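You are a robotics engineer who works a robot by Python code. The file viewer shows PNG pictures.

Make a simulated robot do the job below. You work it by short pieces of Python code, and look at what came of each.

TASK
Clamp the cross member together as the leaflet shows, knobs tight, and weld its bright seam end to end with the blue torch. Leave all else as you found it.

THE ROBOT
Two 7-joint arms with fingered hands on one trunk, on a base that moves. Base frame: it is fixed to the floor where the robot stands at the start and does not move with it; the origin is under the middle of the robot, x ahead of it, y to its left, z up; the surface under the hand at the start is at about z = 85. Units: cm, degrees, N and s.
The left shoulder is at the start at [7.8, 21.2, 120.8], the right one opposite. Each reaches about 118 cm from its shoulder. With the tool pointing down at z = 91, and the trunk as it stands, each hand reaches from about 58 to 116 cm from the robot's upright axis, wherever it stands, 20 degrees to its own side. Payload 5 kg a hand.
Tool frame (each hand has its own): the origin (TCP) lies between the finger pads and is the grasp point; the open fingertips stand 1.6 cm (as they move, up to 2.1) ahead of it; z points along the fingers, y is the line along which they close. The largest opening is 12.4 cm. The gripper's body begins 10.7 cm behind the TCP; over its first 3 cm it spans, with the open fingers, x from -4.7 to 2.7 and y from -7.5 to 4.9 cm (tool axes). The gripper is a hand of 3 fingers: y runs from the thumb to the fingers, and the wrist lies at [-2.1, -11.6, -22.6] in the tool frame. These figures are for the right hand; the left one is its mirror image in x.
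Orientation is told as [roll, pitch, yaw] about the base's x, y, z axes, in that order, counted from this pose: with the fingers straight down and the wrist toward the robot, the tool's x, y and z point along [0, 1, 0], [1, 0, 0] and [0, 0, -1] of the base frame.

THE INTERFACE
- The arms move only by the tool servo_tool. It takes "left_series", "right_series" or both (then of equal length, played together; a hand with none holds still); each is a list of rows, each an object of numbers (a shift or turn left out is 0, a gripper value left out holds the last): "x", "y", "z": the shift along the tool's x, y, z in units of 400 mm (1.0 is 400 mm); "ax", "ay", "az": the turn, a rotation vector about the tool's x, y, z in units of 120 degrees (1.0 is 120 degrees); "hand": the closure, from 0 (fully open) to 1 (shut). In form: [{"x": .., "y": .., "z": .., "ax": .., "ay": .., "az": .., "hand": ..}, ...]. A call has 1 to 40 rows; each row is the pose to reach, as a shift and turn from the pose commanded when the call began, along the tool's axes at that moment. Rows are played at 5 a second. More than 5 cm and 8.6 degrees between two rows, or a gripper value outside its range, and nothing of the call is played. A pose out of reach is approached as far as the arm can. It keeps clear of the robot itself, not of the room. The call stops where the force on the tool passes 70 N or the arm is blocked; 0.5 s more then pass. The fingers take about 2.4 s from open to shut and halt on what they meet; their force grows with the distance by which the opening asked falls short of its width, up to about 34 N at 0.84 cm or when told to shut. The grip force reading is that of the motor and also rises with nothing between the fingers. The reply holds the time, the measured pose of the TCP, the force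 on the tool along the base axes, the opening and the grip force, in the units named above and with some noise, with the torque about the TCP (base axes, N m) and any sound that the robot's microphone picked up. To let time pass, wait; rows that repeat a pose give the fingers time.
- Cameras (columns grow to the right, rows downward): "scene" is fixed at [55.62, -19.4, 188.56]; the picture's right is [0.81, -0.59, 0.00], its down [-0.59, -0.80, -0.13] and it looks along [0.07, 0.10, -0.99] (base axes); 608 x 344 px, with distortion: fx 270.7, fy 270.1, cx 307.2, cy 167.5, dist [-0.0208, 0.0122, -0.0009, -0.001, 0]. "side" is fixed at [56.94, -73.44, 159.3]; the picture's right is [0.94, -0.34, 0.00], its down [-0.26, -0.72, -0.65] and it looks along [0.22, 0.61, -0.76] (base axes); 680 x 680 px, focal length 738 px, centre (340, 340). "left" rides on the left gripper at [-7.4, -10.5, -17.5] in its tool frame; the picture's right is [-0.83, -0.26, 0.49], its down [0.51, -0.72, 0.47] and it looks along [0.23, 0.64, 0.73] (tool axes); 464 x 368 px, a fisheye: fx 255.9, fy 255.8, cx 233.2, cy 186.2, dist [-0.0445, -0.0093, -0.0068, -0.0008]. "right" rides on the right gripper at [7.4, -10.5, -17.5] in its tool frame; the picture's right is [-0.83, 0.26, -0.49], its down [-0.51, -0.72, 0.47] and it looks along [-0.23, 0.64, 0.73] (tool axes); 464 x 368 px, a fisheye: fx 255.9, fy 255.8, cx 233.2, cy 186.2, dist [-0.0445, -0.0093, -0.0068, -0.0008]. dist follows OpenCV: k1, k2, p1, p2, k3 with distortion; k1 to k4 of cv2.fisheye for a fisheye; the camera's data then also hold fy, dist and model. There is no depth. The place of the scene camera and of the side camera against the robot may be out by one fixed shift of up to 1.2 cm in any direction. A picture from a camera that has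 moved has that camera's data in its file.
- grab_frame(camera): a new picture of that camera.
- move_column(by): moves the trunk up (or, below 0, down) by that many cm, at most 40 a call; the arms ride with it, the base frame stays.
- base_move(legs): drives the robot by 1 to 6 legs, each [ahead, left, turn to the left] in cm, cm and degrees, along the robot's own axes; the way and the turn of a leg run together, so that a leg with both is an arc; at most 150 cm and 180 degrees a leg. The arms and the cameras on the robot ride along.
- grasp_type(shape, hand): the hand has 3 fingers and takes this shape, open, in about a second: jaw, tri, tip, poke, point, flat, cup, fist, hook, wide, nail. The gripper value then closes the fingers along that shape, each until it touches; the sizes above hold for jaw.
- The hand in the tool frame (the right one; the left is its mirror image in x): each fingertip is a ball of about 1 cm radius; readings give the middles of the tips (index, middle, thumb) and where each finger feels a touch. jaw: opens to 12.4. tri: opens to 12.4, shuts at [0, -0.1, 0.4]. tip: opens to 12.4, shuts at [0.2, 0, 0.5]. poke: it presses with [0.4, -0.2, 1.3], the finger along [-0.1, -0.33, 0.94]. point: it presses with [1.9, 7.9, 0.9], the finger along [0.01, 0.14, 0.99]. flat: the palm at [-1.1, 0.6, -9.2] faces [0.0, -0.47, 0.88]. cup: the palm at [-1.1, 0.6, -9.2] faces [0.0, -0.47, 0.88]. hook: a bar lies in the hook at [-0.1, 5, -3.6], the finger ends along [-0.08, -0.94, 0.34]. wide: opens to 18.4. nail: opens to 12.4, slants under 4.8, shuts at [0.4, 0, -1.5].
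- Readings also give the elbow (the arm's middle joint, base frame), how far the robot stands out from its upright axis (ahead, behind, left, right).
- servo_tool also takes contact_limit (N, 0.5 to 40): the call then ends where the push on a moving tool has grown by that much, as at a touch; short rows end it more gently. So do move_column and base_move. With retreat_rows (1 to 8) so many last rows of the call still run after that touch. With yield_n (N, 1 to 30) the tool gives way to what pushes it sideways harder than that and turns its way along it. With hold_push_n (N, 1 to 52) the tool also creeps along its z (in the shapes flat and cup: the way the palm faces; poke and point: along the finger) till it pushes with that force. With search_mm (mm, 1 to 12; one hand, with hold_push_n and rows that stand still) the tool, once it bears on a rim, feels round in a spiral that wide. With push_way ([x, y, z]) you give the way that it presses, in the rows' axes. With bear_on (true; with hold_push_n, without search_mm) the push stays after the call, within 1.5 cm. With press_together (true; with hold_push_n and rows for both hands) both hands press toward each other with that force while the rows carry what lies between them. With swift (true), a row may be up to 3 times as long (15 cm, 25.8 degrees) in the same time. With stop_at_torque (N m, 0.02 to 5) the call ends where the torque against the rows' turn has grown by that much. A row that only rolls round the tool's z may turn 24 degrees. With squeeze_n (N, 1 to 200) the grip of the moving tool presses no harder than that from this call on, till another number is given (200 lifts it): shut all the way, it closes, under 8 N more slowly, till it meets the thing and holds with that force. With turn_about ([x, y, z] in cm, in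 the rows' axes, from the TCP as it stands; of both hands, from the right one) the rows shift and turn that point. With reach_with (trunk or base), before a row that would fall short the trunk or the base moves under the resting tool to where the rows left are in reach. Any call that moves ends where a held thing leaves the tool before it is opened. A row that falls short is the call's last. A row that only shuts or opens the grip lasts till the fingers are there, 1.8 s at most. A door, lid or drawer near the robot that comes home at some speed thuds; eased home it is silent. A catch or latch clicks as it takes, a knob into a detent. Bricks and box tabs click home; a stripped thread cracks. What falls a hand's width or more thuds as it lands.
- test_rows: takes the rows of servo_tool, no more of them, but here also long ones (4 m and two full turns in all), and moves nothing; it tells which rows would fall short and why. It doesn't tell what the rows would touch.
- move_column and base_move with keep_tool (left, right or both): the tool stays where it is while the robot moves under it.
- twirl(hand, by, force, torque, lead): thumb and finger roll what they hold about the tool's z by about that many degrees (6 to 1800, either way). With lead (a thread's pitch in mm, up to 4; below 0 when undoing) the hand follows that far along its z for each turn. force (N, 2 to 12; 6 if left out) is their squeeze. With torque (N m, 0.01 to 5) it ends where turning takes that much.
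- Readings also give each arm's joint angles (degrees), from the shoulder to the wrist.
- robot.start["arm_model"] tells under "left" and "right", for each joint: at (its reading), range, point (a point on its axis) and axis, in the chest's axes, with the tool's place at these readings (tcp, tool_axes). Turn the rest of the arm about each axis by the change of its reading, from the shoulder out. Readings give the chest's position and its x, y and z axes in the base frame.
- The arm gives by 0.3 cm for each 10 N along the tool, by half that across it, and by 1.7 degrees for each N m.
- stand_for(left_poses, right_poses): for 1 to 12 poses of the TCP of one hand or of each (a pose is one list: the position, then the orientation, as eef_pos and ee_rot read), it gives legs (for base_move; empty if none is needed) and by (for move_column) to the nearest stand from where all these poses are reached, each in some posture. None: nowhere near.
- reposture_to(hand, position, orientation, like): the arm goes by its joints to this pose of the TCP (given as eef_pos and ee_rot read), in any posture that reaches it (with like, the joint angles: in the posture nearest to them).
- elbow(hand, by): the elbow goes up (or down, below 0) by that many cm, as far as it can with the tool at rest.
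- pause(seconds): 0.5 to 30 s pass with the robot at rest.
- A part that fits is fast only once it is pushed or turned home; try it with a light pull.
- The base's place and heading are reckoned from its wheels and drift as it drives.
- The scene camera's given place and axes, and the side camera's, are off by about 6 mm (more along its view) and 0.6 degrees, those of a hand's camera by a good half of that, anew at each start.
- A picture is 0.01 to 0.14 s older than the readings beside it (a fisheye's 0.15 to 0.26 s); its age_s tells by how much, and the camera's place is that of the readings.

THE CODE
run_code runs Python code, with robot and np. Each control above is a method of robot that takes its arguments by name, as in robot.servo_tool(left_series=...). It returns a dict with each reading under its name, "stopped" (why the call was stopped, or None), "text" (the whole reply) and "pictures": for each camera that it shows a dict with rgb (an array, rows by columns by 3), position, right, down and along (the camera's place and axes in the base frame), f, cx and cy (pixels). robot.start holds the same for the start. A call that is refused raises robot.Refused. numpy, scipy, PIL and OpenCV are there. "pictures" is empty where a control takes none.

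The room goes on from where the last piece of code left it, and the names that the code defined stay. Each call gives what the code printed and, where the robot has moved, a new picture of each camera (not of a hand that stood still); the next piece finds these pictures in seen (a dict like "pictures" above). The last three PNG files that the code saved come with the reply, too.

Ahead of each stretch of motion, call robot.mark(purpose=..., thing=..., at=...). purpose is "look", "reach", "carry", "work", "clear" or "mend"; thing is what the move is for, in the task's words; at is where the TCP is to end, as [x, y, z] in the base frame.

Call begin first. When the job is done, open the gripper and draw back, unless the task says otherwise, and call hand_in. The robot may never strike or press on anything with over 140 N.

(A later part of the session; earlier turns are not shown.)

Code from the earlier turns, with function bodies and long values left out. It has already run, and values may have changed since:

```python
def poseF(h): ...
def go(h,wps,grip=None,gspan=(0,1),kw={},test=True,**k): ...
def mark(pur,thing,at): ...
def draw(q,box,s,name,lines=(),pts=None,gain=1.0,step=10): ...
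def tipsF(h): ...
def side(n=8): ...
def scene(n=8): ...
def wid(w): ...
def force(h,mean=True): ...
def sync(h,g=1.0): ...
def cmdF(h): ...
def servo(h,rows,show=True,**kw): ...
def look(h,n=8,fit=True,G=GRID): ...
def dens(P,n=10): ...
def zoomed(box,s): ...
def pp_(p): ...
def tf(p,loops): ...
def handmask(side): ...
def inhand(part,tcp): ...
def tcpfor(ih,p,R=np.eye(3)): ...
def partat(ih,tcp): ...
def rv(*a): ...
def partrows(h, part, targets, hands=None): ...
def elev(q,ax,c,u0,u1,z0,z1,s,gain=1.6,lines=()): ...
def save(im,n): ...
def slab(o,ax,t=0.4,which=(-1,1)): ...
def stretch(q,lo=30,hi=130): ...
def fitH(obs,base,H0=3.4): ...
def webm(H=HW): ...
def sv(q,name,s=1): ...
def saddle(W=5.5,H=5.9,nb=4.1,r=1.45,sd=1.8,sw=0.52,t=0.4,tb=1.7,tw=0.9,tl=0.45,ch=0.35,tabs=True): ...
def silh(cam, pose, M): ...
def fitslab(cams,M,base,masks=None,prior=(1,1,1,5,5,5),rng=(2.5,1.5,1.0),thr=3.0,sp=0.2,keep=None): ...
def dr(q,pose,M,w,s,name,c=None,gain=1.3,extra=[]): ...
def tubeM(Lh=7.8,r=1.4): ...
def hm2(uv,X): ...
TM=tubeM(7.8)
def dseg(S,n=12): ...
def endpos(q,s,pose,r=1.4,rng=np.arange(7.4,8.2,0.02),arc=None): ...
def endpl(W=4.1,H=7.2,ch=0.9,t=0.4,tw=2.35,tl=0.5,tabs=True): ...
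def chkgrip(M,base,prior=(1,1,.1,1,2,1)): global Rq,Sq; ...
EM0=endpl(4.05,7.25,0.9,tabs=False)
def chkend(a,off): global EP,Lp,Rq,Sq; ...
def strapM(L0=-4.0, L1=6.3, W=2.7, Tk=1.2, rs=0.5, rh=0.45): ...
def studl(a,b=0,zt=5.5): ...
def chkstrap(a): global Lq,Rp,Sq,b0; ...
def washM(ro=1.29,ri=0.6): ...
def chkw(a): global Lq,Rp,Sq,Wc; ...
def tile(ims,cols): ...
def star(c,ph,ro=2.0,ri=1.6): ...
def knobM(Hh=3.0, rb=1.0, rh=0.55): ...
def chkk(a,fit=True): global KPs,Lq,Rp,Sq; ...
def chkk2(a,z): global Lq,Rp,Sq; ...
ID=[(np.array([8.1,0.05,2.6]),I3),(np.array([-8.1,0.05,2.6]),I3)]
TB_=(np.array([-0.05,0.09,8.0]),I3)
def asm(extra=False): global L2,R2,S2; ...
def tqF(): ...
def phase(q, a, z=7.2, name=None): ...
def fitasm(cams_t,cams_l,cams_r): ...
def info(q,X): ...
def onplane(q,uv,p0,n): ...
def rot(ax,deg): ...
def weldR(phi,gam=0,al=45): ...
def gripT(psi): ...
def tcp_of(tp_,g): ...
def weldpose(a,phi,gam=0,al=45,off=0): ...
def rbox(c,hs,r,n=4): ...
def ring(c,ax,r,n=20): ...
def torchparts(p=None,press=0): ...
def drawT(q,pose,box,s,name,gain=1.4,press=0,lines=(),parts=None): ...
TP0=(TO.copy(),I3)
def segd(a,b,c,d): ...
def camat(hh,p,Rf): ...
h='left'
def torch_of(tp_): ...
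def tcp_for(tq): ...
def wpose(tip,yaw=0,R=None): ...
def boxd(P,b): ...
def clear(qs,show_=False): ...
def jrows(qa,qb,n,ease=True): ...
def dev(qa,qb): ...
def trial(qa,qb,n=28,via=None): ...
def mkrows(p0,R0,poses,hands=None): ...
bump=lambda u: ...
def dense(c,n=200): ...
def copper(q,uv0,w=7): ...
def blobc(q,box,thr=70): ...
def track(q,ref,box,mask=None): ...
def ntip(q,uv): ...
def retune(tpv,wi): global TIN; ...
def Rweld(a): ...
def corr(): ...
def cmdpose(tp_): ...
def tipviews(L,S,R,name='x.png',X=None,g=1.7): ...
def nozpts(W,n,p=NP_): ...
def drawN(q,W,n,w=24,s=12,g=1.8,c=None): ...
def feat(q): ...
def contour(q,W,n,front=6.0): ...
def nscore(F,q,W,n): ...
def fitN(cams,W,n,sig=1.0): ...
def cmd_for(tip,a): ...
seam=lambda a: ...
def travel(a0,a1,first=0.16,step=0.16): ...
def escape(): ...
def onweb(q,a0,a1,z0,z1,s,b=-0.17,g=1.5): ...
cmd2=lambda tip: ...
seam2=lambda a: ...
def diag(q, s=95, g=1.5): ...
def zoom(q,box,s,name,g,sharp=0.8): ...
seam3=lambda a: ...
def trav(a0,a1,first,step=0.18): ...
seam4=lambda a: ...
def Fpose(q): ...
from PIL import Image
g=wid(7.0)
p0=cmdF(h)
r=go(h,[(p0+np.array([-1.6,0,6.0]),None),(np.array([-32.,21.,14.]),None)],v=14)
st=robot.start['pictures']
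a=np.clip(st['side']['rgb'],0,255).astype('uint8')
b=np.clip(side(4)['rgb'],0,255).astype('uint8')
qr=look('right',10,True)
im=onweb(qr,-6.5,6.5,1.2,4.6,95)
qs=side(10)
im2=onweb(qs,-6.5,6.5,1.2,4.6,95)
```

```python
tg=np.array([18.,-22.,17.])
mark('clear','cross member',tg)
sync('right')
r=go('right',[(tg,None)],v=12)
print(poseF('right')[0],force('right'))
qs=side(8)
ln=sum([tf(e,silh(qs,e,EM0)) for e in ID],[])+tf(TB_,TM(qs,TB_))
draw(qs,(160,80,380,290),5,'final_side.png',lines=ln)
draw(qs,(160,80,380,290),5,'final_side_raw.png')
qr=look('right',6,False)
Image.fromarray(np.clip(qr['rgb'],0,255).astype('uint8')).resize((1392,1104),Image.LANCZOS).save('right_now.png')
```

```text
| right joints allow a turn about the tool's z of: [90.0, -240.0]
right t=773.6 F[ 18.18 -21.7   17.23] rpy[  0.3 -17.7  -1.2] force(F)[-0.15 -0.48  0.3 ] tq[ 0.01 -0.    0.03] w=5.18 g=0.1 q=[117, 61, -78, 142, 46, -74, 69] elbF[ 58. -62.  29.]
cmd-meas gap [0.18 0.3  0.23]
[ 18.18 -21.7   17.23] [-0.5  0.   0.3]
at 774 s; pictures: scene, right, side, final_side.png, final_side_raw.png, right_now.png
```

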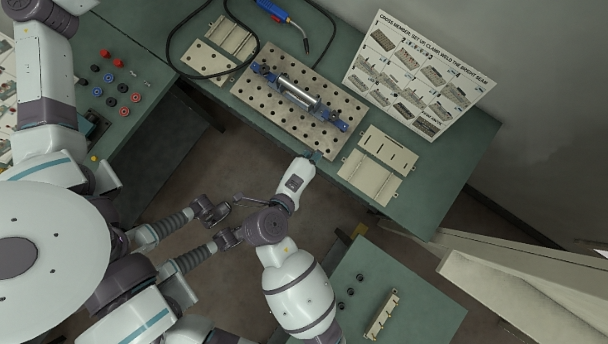

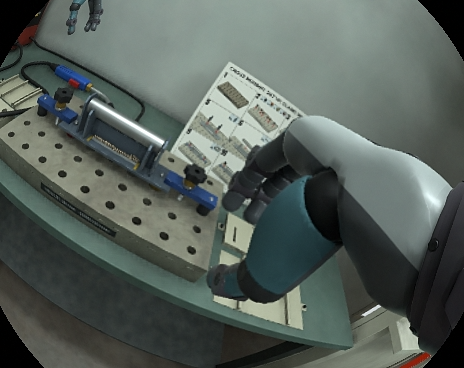

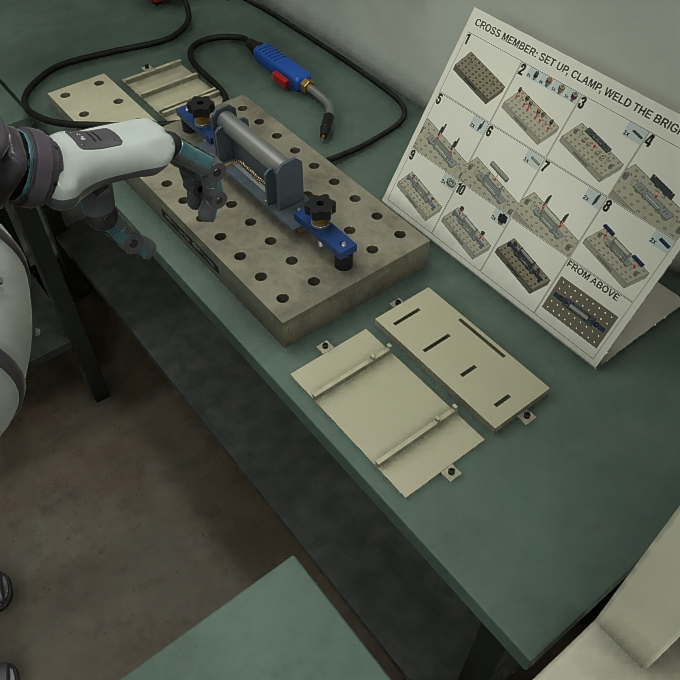

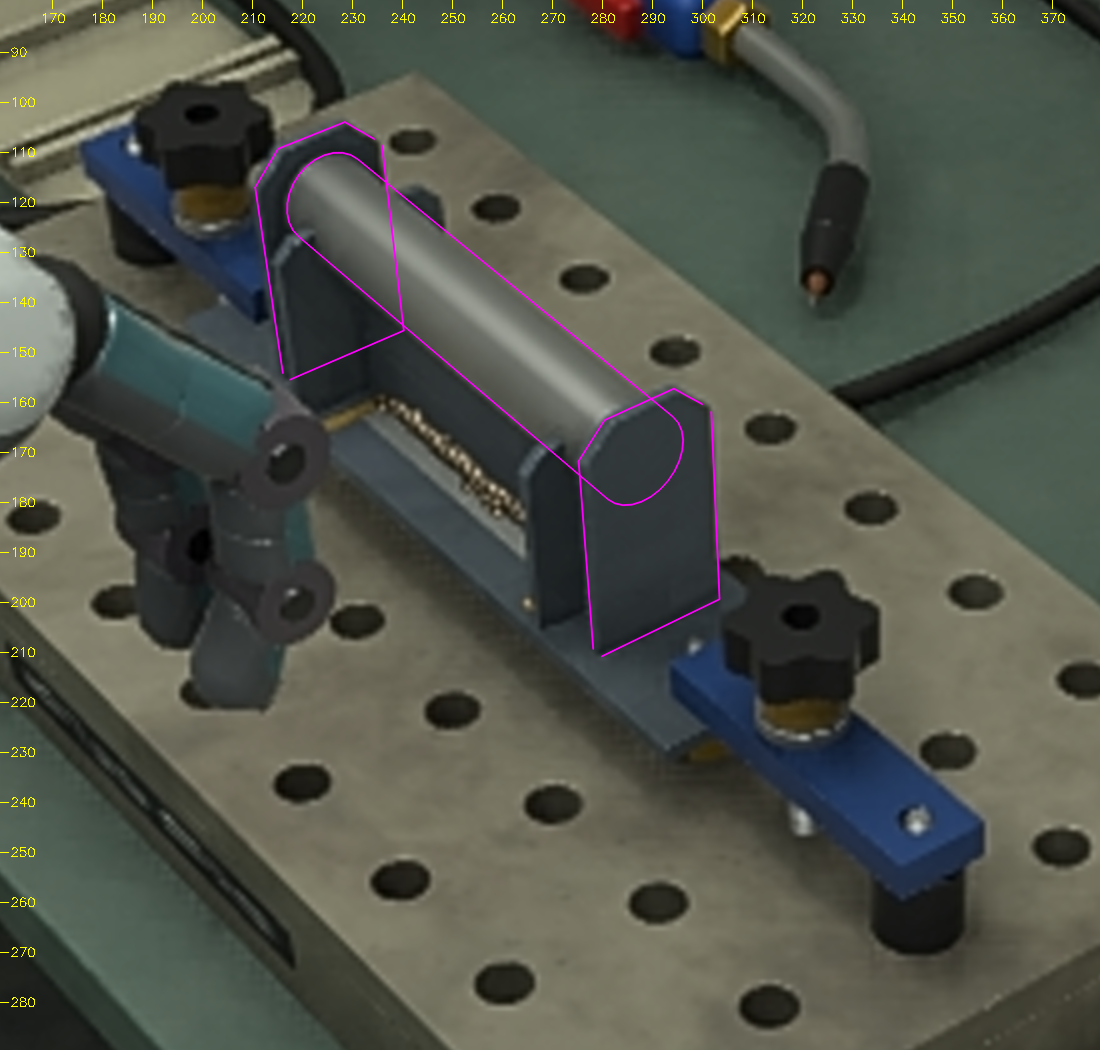

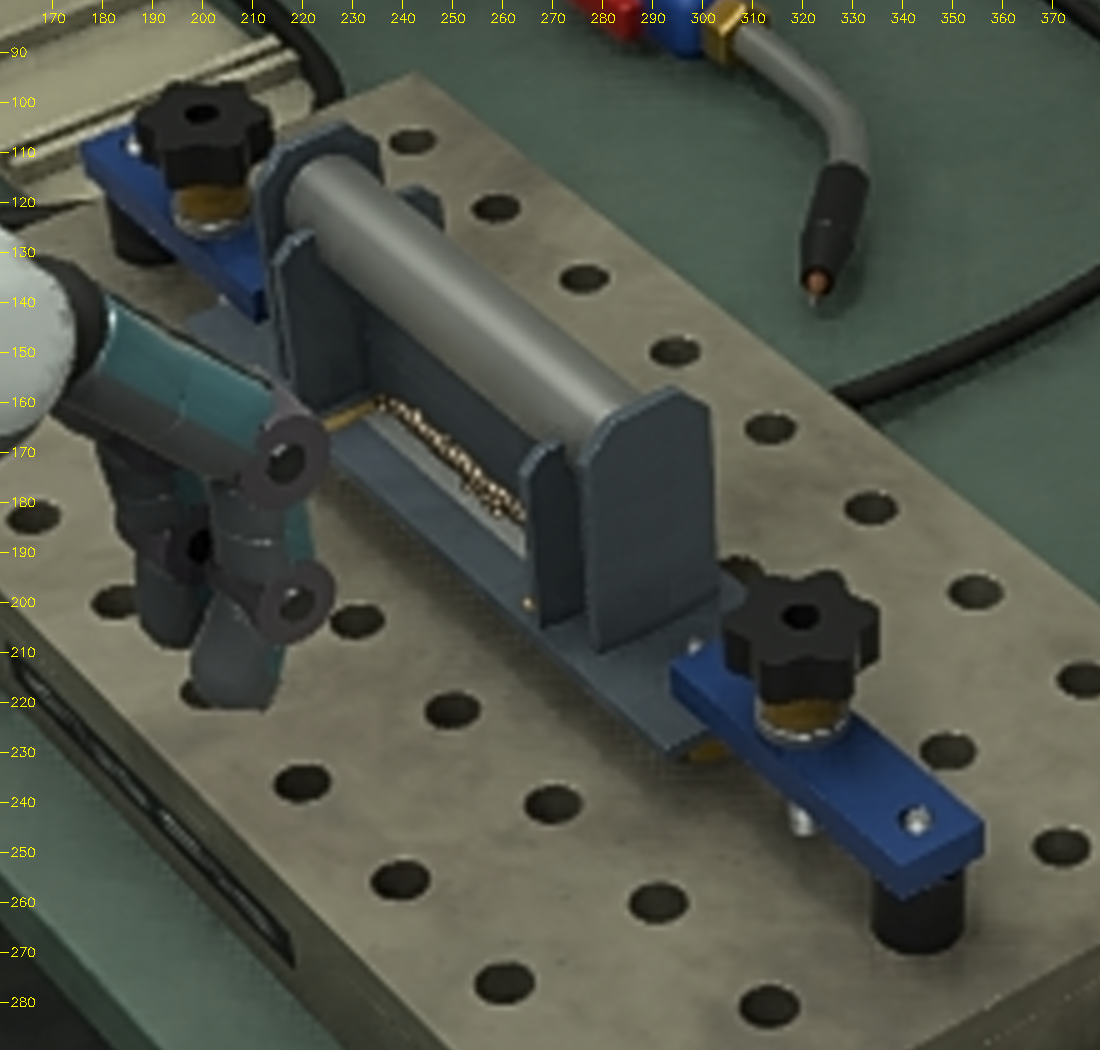

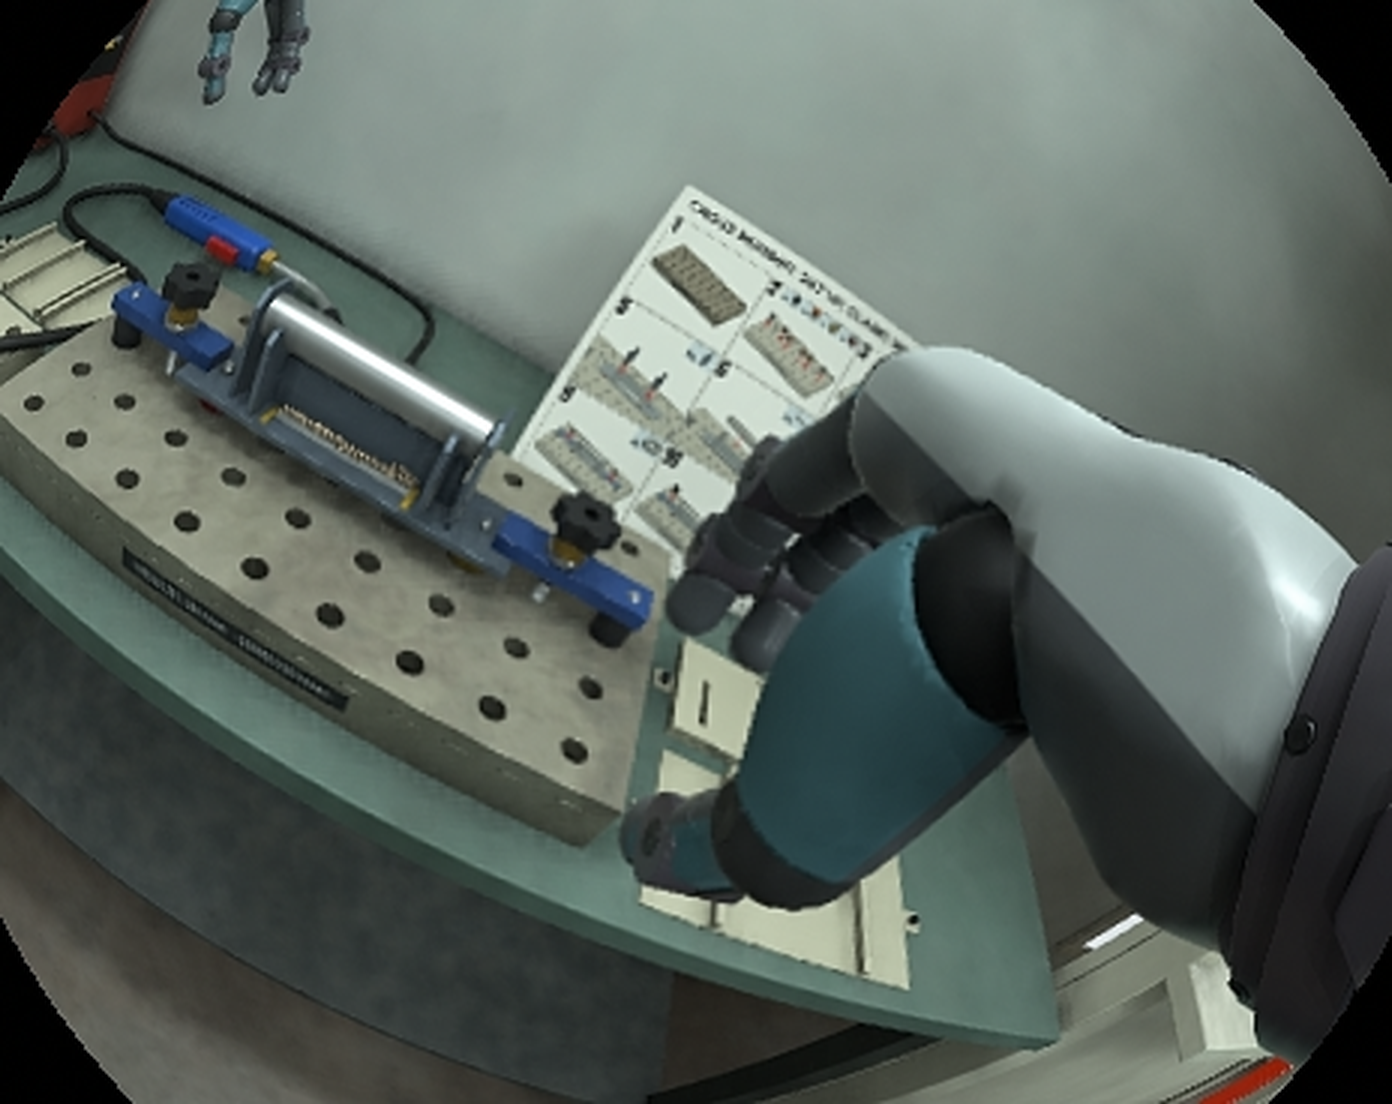

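Request:
hand_in()

```text
Handed in.
```

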